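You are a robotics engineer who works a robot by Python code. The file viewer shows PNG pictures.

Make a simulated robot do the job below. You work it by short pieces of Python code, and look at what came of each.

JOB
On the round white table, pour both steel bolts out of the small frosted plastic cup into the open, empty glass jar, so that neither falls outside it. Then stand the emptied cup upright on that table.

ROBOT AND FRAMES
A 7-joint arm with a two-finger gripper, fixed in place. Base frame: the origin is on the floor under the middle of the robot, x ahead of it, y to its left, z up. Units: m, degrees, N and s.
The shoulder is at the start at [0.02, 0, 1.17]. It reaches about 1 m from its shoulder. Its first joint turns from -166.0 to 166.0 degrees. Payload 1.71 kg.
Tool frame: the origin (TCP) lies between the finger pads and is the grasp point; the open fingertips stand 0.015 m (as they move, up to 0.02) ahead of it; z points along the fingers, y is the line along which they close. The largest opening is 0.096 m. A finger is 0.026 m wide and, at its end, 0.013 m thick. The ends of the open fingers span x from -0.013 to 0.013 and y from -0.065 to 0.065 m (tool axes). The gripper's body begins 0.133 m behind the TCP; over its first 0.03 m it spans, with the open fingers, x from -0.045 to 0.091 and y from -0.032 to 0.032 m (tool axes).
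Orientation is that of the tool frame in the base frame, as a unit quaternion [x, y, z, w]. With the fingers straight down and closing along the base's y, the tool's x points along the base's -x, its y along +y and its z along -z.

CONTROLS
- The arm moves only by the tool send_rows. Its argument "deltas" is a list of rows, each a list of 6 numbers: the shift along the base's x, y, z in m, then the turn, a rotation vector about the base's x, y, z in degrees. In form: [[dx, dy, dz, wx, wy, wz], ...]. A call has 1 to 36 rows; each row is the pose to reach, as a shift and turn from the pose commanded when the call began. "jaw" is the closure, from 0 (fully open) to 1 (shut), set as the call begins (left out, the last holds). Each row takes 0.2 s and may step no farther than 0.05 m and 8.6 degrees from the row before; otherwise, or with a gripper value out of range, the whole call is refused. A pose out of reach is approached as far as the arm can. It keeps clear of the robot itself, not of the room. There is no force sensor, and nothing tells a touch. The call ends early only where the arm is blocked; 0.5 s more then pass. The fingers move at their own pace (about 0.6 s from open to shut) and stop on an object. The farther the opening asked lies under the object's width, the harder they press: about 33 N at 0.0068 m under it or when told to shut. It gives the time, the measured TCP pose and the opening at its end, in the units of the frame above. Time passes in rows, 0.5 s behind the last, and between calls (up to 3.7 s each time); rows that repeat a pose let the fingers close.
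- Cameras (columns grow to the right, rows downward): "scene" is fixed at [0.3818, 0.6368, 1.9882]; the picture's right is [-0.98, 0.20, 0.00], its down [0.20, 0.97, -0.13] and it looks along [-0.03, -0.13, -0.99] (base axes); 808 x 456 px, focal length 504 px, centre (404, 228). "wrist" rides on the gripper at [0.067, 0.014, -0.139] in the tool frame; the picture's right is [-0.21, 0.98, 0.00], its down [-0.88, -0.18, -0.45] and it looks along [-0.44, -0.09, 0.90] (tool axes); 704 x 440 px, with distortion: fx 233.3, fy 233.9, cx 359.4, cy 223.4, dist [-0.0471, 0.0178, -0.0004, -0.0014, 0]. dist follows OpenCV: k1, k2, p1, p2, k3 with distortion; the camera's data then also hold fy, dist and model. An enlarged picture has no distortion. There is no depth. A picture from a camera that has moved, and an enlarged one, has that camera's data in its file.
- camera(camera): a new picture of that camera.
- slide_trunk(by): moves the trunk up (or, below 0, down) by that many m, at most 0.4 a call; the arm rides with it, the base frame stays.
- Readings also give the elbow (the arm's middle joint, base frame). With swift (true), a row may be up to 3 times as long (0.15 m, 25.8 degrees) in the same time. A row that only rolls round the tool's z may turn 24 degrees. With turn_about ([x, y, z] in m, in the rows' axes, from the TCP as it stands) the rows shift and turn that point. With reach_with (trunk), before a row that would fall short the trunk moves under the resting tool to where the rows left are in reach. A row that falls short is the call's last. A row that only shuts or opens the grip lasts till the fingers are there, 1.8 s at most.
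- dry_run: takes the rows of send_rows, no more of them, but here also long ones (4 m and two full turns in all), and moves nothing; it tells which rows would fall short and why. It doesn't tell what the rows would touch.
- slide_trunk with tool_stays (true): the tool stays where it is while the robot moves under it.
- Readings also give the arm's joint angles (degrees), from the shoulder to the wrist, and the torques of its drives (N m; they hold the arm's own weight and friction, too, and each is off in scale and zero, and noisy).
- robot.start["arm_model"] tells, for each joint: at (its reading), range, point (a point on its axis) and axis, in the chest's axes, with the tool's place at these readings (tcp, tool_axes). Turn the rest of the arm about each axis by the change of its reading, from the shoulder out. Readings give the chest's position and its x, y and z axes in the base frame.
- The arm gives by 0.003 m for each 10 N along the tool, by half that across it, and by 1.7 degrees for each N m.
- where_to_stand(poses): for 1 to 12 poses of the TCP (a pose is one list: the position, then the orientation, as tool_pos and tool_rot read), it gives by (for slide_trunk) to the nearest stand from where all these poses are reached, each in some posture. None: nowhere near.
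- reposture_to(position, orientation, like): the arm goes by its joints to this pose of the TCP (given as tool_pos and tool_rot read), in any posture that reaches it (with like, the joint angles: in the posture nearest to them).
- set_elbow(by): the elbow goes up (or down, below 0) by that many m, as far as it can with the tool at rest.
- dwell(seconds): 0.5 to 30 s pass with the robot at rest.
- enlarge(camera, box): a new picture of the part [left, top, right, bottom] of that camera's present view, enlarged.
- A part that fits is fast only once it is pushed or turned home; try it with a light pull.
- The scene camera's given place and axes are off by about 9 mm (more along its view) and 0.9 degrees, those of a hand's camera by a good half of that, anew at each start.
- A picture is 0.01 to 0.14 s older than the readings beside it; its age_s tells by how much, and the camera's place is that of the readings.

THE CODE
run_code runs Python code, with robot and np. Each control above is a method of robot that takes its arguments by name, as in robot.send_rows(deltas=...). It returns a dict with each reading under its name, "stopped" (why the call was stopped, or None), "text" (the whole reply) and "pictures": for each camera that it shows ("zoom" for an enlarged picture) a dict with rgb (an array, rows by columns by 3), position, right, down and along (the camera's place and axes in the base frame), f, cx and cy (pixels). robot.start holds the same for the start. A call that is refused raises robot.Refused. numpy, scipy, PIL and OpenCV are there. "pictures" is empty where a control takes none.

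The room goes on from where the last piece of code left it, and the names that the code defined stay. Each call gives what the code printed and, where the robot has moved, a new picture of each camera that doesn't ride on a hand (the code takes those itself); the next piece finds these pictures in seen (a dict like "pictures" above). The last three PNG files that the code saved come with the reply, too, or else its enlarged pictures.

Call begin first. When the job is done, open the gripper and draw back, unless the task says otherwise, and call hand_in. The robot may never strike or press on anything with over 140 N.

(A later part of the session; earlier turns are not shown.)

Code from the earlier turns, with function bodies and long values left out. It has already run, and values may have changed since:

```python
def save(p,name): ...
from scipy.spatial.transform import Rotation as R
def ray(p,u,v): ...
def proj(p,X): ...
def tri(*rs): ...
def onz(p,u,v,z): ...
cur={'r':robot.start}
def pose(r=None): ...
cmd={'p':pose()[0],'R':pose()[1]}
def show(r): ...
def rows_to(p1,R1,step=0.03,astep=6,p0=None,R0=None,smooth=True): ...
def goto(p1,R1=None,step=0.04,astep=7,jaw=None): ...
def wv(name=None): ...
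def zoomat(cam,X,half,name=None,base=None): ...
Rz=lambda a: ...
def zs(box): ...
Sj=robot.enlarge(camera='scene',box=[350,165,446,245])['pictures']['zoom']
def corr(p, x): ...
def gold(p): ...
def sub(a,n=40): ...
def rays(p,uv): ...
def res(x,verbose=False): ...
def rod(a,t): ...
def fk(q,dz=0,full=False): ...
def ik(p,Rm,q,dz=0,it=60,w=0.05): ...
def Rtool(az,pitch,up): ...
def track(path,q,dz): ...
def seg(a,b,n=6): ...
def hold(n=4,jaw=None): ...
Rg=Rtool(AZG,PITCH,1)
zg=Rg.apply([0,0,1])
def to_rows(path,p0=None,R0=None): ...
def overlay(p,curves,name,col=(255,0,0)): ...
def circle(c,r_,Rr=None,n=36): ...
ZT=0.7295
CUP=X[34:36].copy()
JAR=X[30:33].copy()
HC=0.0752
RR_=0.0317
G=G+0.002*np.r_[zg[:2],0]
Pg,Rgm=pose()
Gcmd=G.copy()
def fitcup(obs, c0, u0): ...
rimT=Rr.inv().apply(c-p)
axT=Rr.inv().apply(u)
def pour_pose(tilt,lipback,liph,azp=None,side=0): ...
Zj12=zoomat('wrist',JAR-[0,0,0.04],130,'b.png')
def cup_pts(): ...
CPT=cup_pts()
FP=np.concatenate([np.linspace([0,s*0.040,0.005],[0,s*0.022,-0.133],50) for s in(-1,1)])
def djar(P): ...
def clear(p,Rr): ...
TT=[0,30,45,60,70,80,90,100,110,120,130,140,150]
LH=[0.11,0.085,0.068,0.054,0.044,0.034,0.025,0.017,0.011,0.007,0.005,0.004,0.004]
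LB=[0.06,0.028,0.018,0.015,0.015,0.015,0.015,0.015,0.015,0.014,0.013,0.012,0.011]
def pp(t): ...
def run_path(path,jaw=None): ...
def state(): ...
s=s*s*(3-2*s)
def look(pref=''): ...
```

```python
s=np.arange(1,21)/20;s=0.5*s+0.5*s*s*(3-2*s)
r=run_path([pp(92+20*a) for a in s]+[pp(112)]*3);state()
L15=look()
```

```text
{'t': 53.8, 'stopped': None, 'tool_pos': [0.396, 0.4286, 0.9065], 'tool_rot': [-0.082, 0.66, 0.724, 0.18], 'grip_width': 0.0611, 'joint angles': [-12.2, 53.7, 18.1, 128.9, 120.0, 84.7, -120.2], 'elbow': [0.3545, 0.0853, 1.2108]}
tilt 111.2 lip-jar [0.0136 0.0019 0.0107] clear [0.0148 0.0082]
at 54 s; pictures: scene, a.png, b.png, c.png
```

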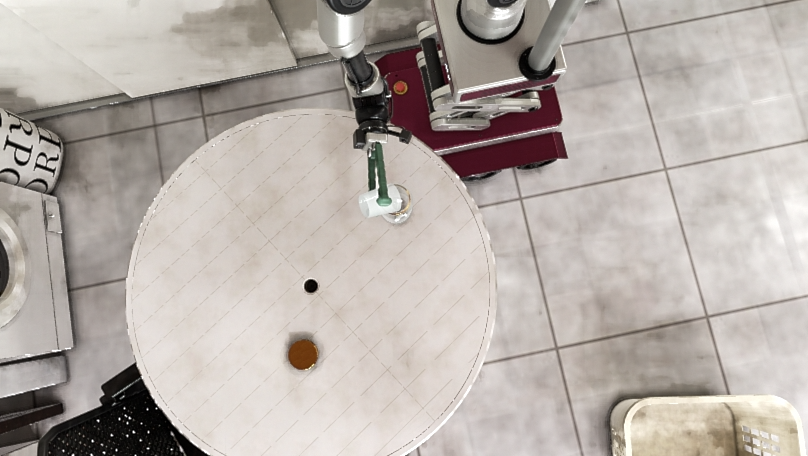

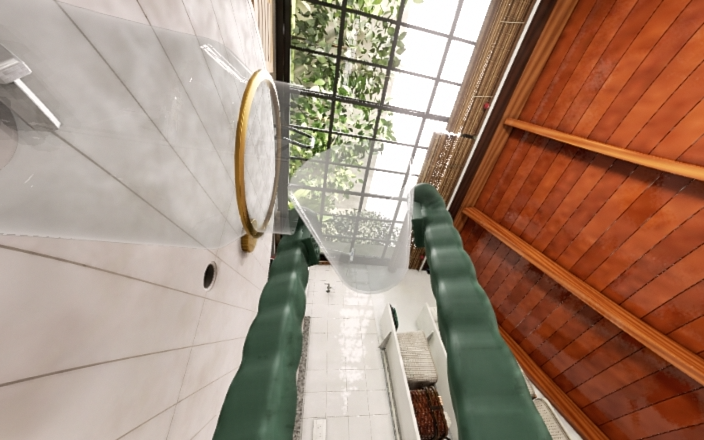

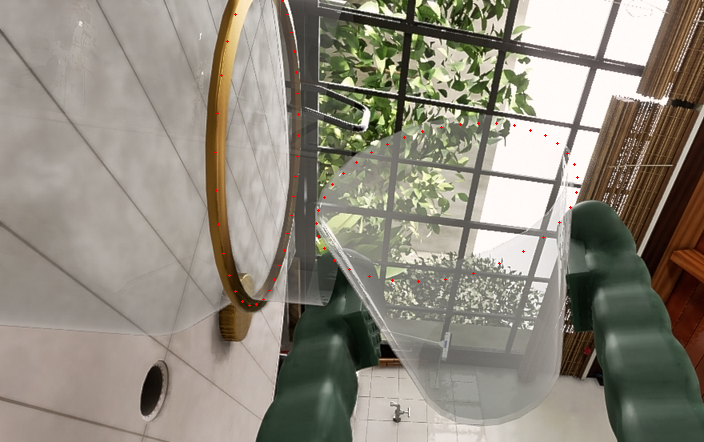

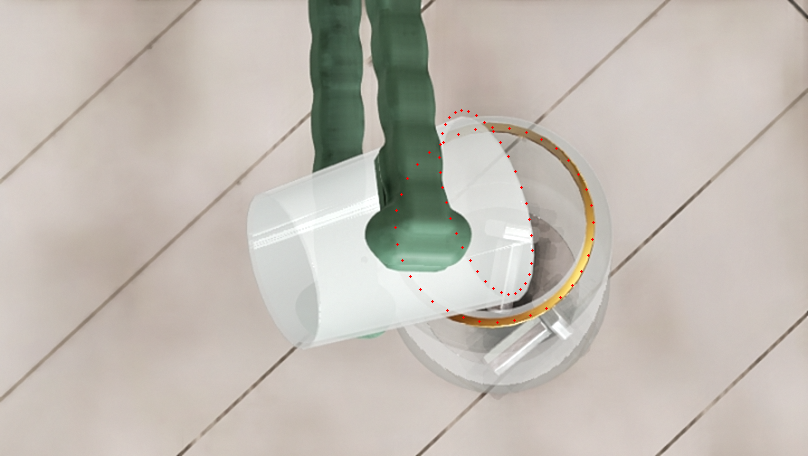

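```python
r=goto(cmd['p']+[0,0,0.06],cmd['R'],step=0.008);state()
W16=wv('a.png')
pa=cmd['p'].copy()
path=[]
s=np.arange(1,31)/30;s=s*s*(3-2*s)
pe=pour_pose(0,0.09,0.14)[0]
for a in s:
    Rr=pour_pose(112*(1-a),0,0)[1];path.append((pa+(pe-pa)*a,Rr))
print(min(min(clear(*q)) for q in path))
r=run_path(path)
Zs=zoomat('scene',JAR-[0,0,0.06],45,'c.png')
Zw=wv('b.png')
```

```text
{'t': 56.5, 'stopped': None, 'tool_pos': [0.3962, 0.4291, 0.9664], 'tool_rot': [-0.082, 0.66, 0.724, 0.18], 'grip_width': 0.0611, 'joint angles': [-11.1, 44.3, 19.9, 131.6, 121.8, 81.9, -114.3], 'elbow': [0.3182, 0.0706, 1.2676]}
tilt 111.2 lip-jar [0.0138 0.0024 0.0706] clear [0.0704 0.0633]
0.05770867397553038
{'t': 62.9, 'stopped': None, 'tool_pos': [0.4724, 0.4426, 0.9522], 'tool_rot': [0.519, 0.62, 0.377, -0.452], 'grip_width': 0.0611, 'joint angles': [-6.2, 42.0, 23.4, 103.6, 80.0, 54.9, 39.4], 'elbow': [0.3141, 0.0468, 1.2771]}
at 63 s; pictures: scene, a.png, c.png, b.png
```

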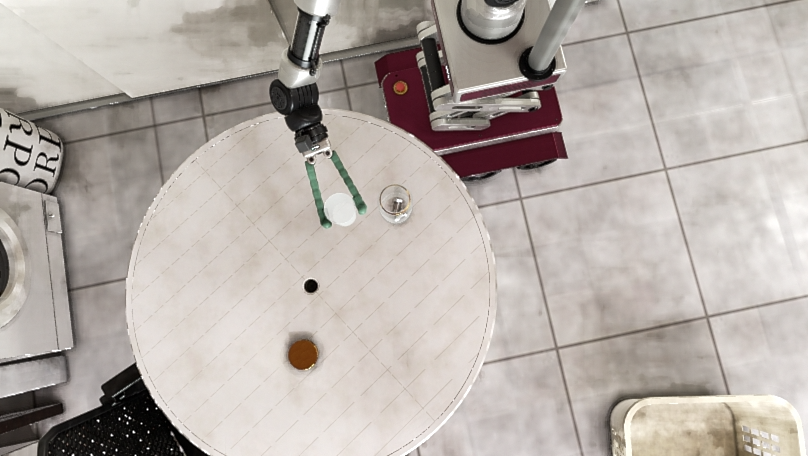

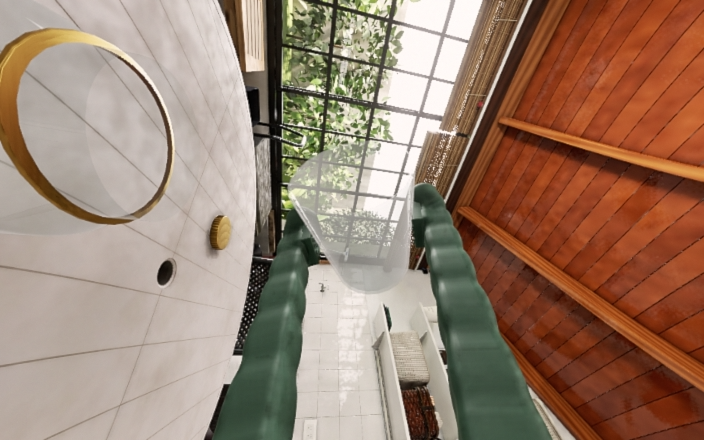

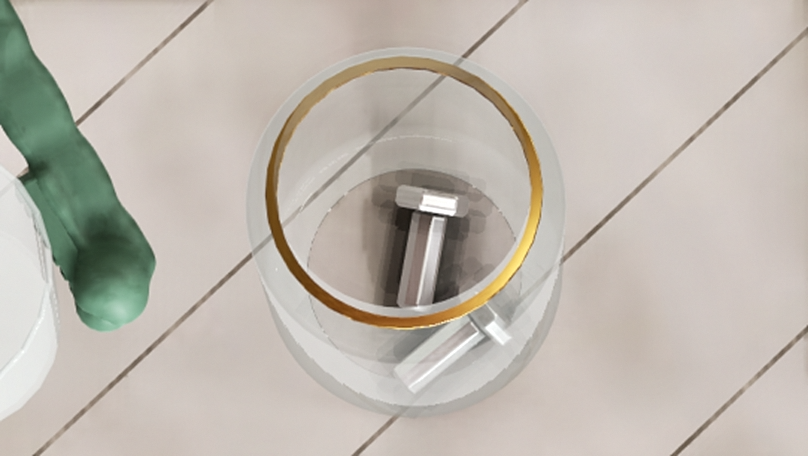

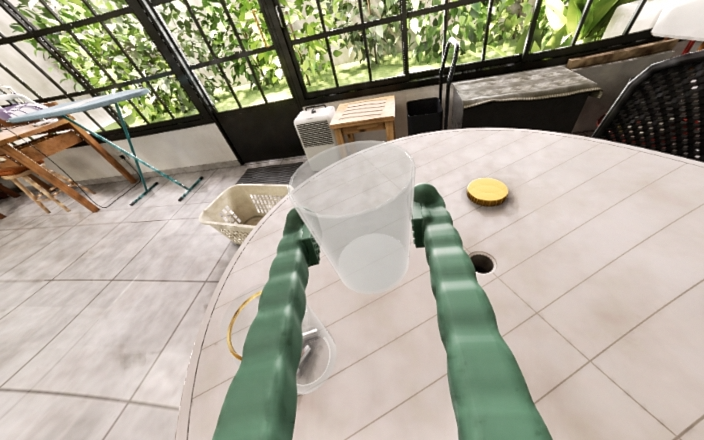

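```python
r=goto(Gcmd+[0,0,0.13],Rg,step=0.03,astep=5)
r=goto(Gcmd+[0,0,0.012],Rg,step=0.02)
print(pose()[0]-Pg,(pose()[1]*Rgm.inv()).as_rotvec(degrees=True))
Zc17=zoomat('wrist',np.r_[CUP,0.775+0.012],140,'b.png')
```

```text
{'t': 65.9, 'stopped': None, 'tool_pos': [0.6505, 0.346, 0.8935], 'tool_rot': [0.709, 0.392, 0.512, -0.285], 'grip_width': 0.0611, 'joint angles': [-1.8, 46.3, 19.3, 107.0, 126.6, 43.2, 13.1], 'elbow': [0.3354, 0.0234, 1.254]}
{'t': 68.1, 'stopped': None, 'tool_pos': [0.6514, 0.3447, 0.777], 'tool_rot': [0.709, 0.392, 0.513, -0.285], 'grip_width': 0.0611, 'joint angles': [-3.7, 60.8, 16.4, 102.7, 130.0, 50.1, 3.2], 'elbow': [0.3909, 0.035, 1.1679]}
[-0.001   0.0006  0.0137] [ 0.1074  0.1363 -0.0674]
at 68 s; pictures: scene, b.png
```

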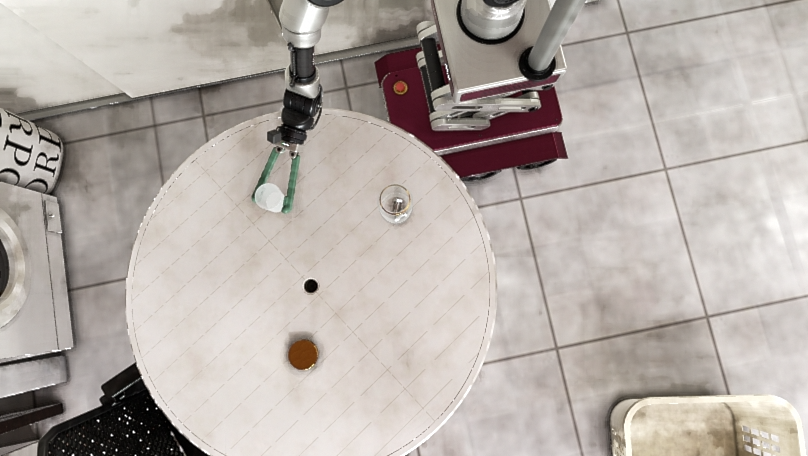

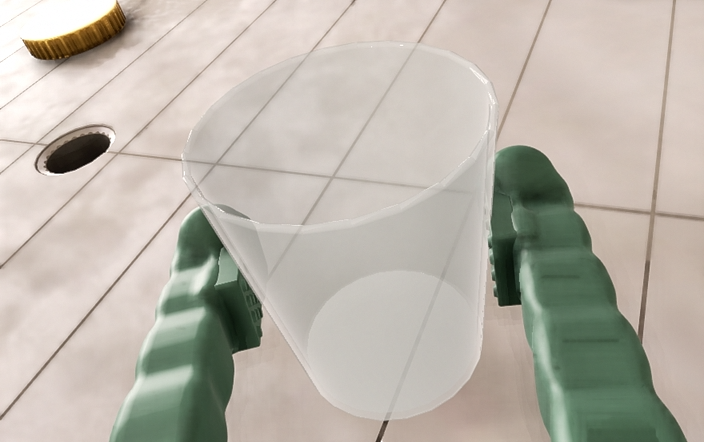

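```python
r=goto(cmd['p']+[0,0,-0.0140],Rg,step=0.003)
print(pose()[0]-Pg)
r=hold(4,0.30)
r=hold(4,0.0)
Zc18=zoomat('wrist',np.r_[CUP,0.775],140,'b.png')
Zs=zoomat('scene',G,50,'c.png')
```

```text
{'t': 69.7, 'stopped': None, 'tool_pos': [0.6516, 0.3443, 0.7643], 'tool_rot': [0.709, 0.392, 0.513, -0.283], 'grip_width': 0.0611, 'joint angles': [-3.9, 62.4, 16.1, 102.1, 130.3, 50.8, 2.3], 'elbow': [0.3923, 0.0382, 1.155]}
[-0.0008  0.0002  0.001 ]
{'t': 71.1, 'stopped': None, 'tool_pos': [0.652, 0.3443, 0.7638], 'tool_rot': [0.71, 0.392, 0.512, -0.283], 'grip_width': 0.0667, 'joint angles': [-3.9, 62.4, 16.1, 102.0, 130.3, 50.7, 2.3], 'elbow': [0.3923, 0.0382, 1.155]}
{'t': 72.3, 'stopped': None, 'tool_pos': [0.6517, 0.3445, 0.7638], 'tool_rot': [0.71, 0.392, 0.512, -0.283], 'grip_width': 0.0957, 'joint angles': [-3.9, 62.4, 16.1, 102.0, 130.3, 50.7, 2.3], 'elbow': [0.3923, 0.0382, 1.155]}
at 72 s; pictures: scene, b.png, c.png
```

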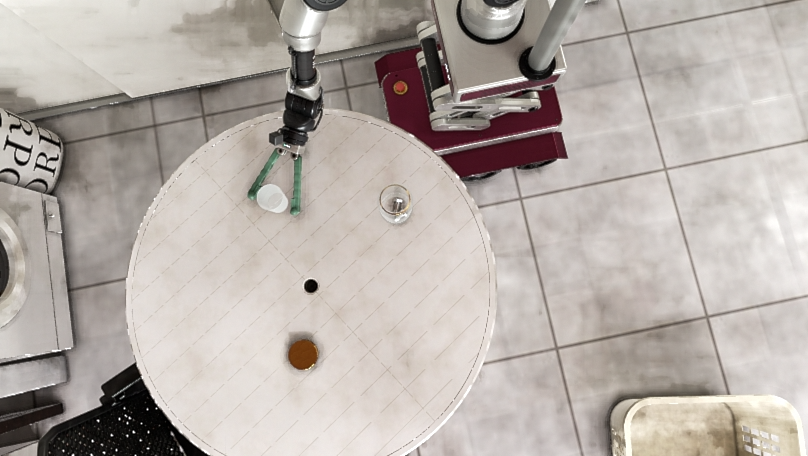

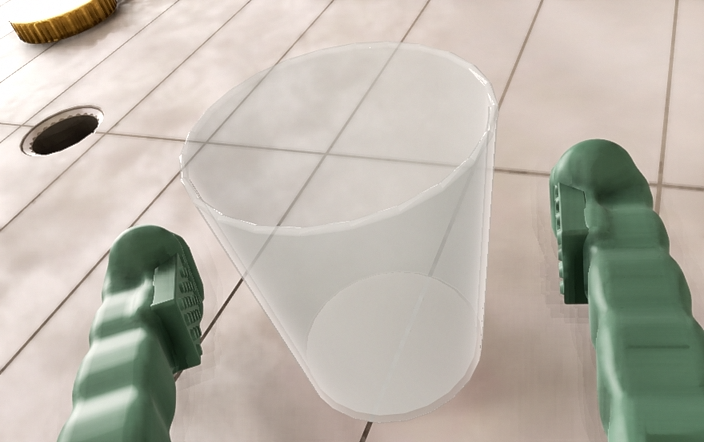

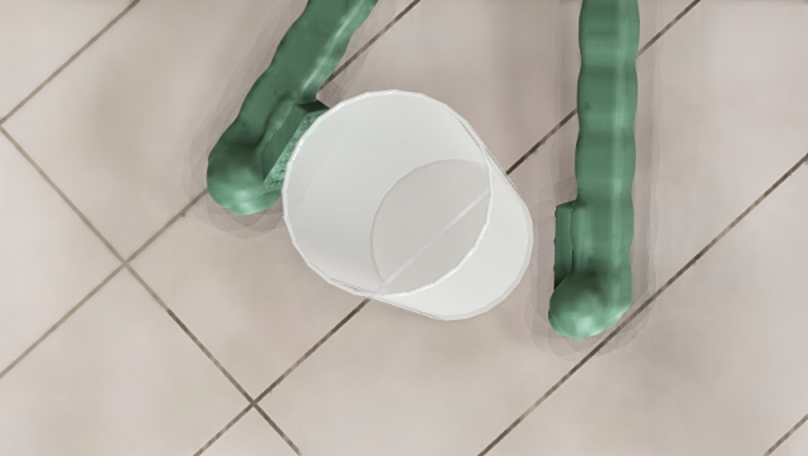

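```python
r=goto(cmd['p']-0.085*zg,Rg,step=0.02)
r=goto(cmd['p']+[0,0,0.17],Rg,step=0.03)
r=robot.dwell(seconds=2)
Wf=wv('a.png')
Zs=zoomat('scene',np.r_[CUP,0.77],50,'b.png')
Sj2=robot.enlarge(camera='scene',box=[350,165,446,245])['pictures']['zoom'];save(Sj2,'c.png')
g1=gold(Sj);g1=g1[(g1[:,0]<520)&(g1[:,0]>280)];g2=gold(Sj2);g2=g2[(g2[:,0]<520)&(g2[:,0]>280)]
print('jar shift mm',((g2.max(0)+g2.min(0))-(g1.max(0)+g1.min(0)))/2*1.14/Sj2['f']*1000)
```

```text
{'t': 74.2, 'stopped': None, 'tool_pos': [0.6088, 0.2766, 0.7891], 'tool_rot': [0.71, 0.392, 0.512, -0.283], 'grip_width': 0.0957, 'joint angles': [2.7, 56.0, 14.5, 114.8, 126.5, 56.6, 0.0], 'elbow': [0.3766, -0.0052, 1.1965]}
{'t': 76.4, 'stopped': None, 'tool_pos': [0.6093, 0.2747, 0.9609], 'tool_rot': [0.71, 0.393, 0.511, -0.284], 'grip_width': 0.0957, 'joint angles': [6.0, 33.4, 18.9, 118.2, 118.3, 46.5, 20.6], 'elbow': [0.2715, -0.0153, 1.3172]}
jar shift mm [-1.1909 -0.1985]
at 78 s; pictures: scene, a.png, b.png, c.png
```

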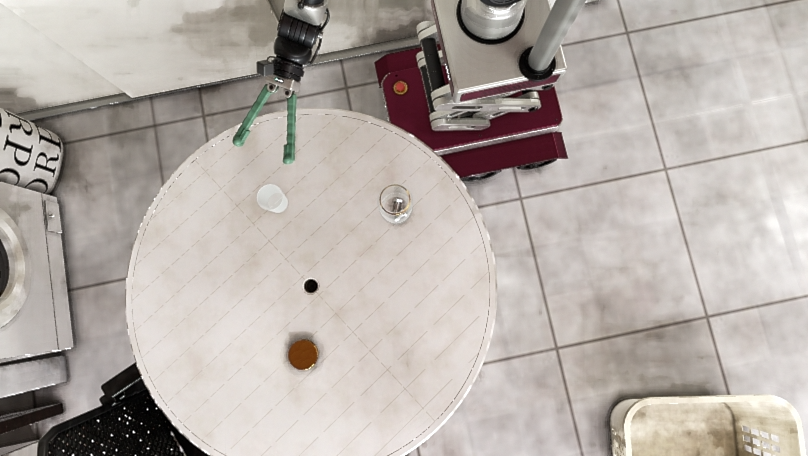

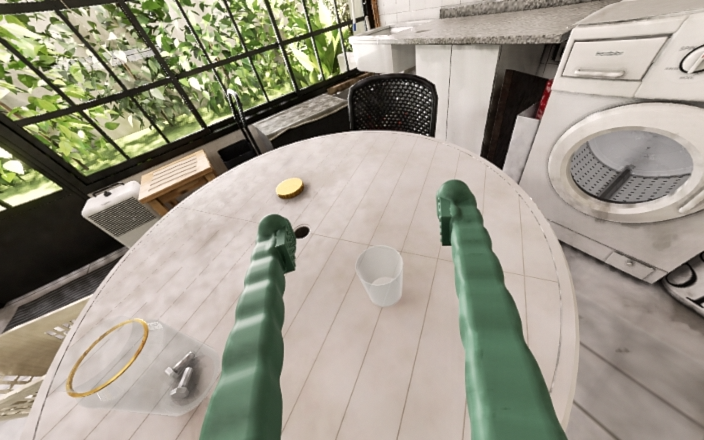

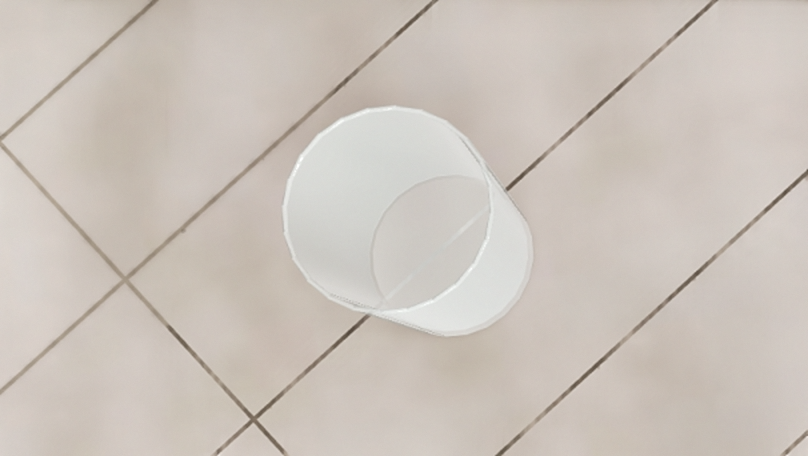

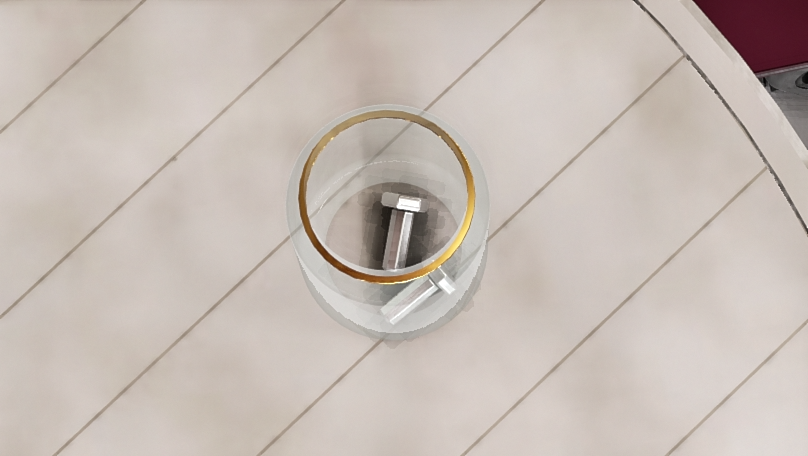

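Request:
hand_in()

```text
Handed in.
```

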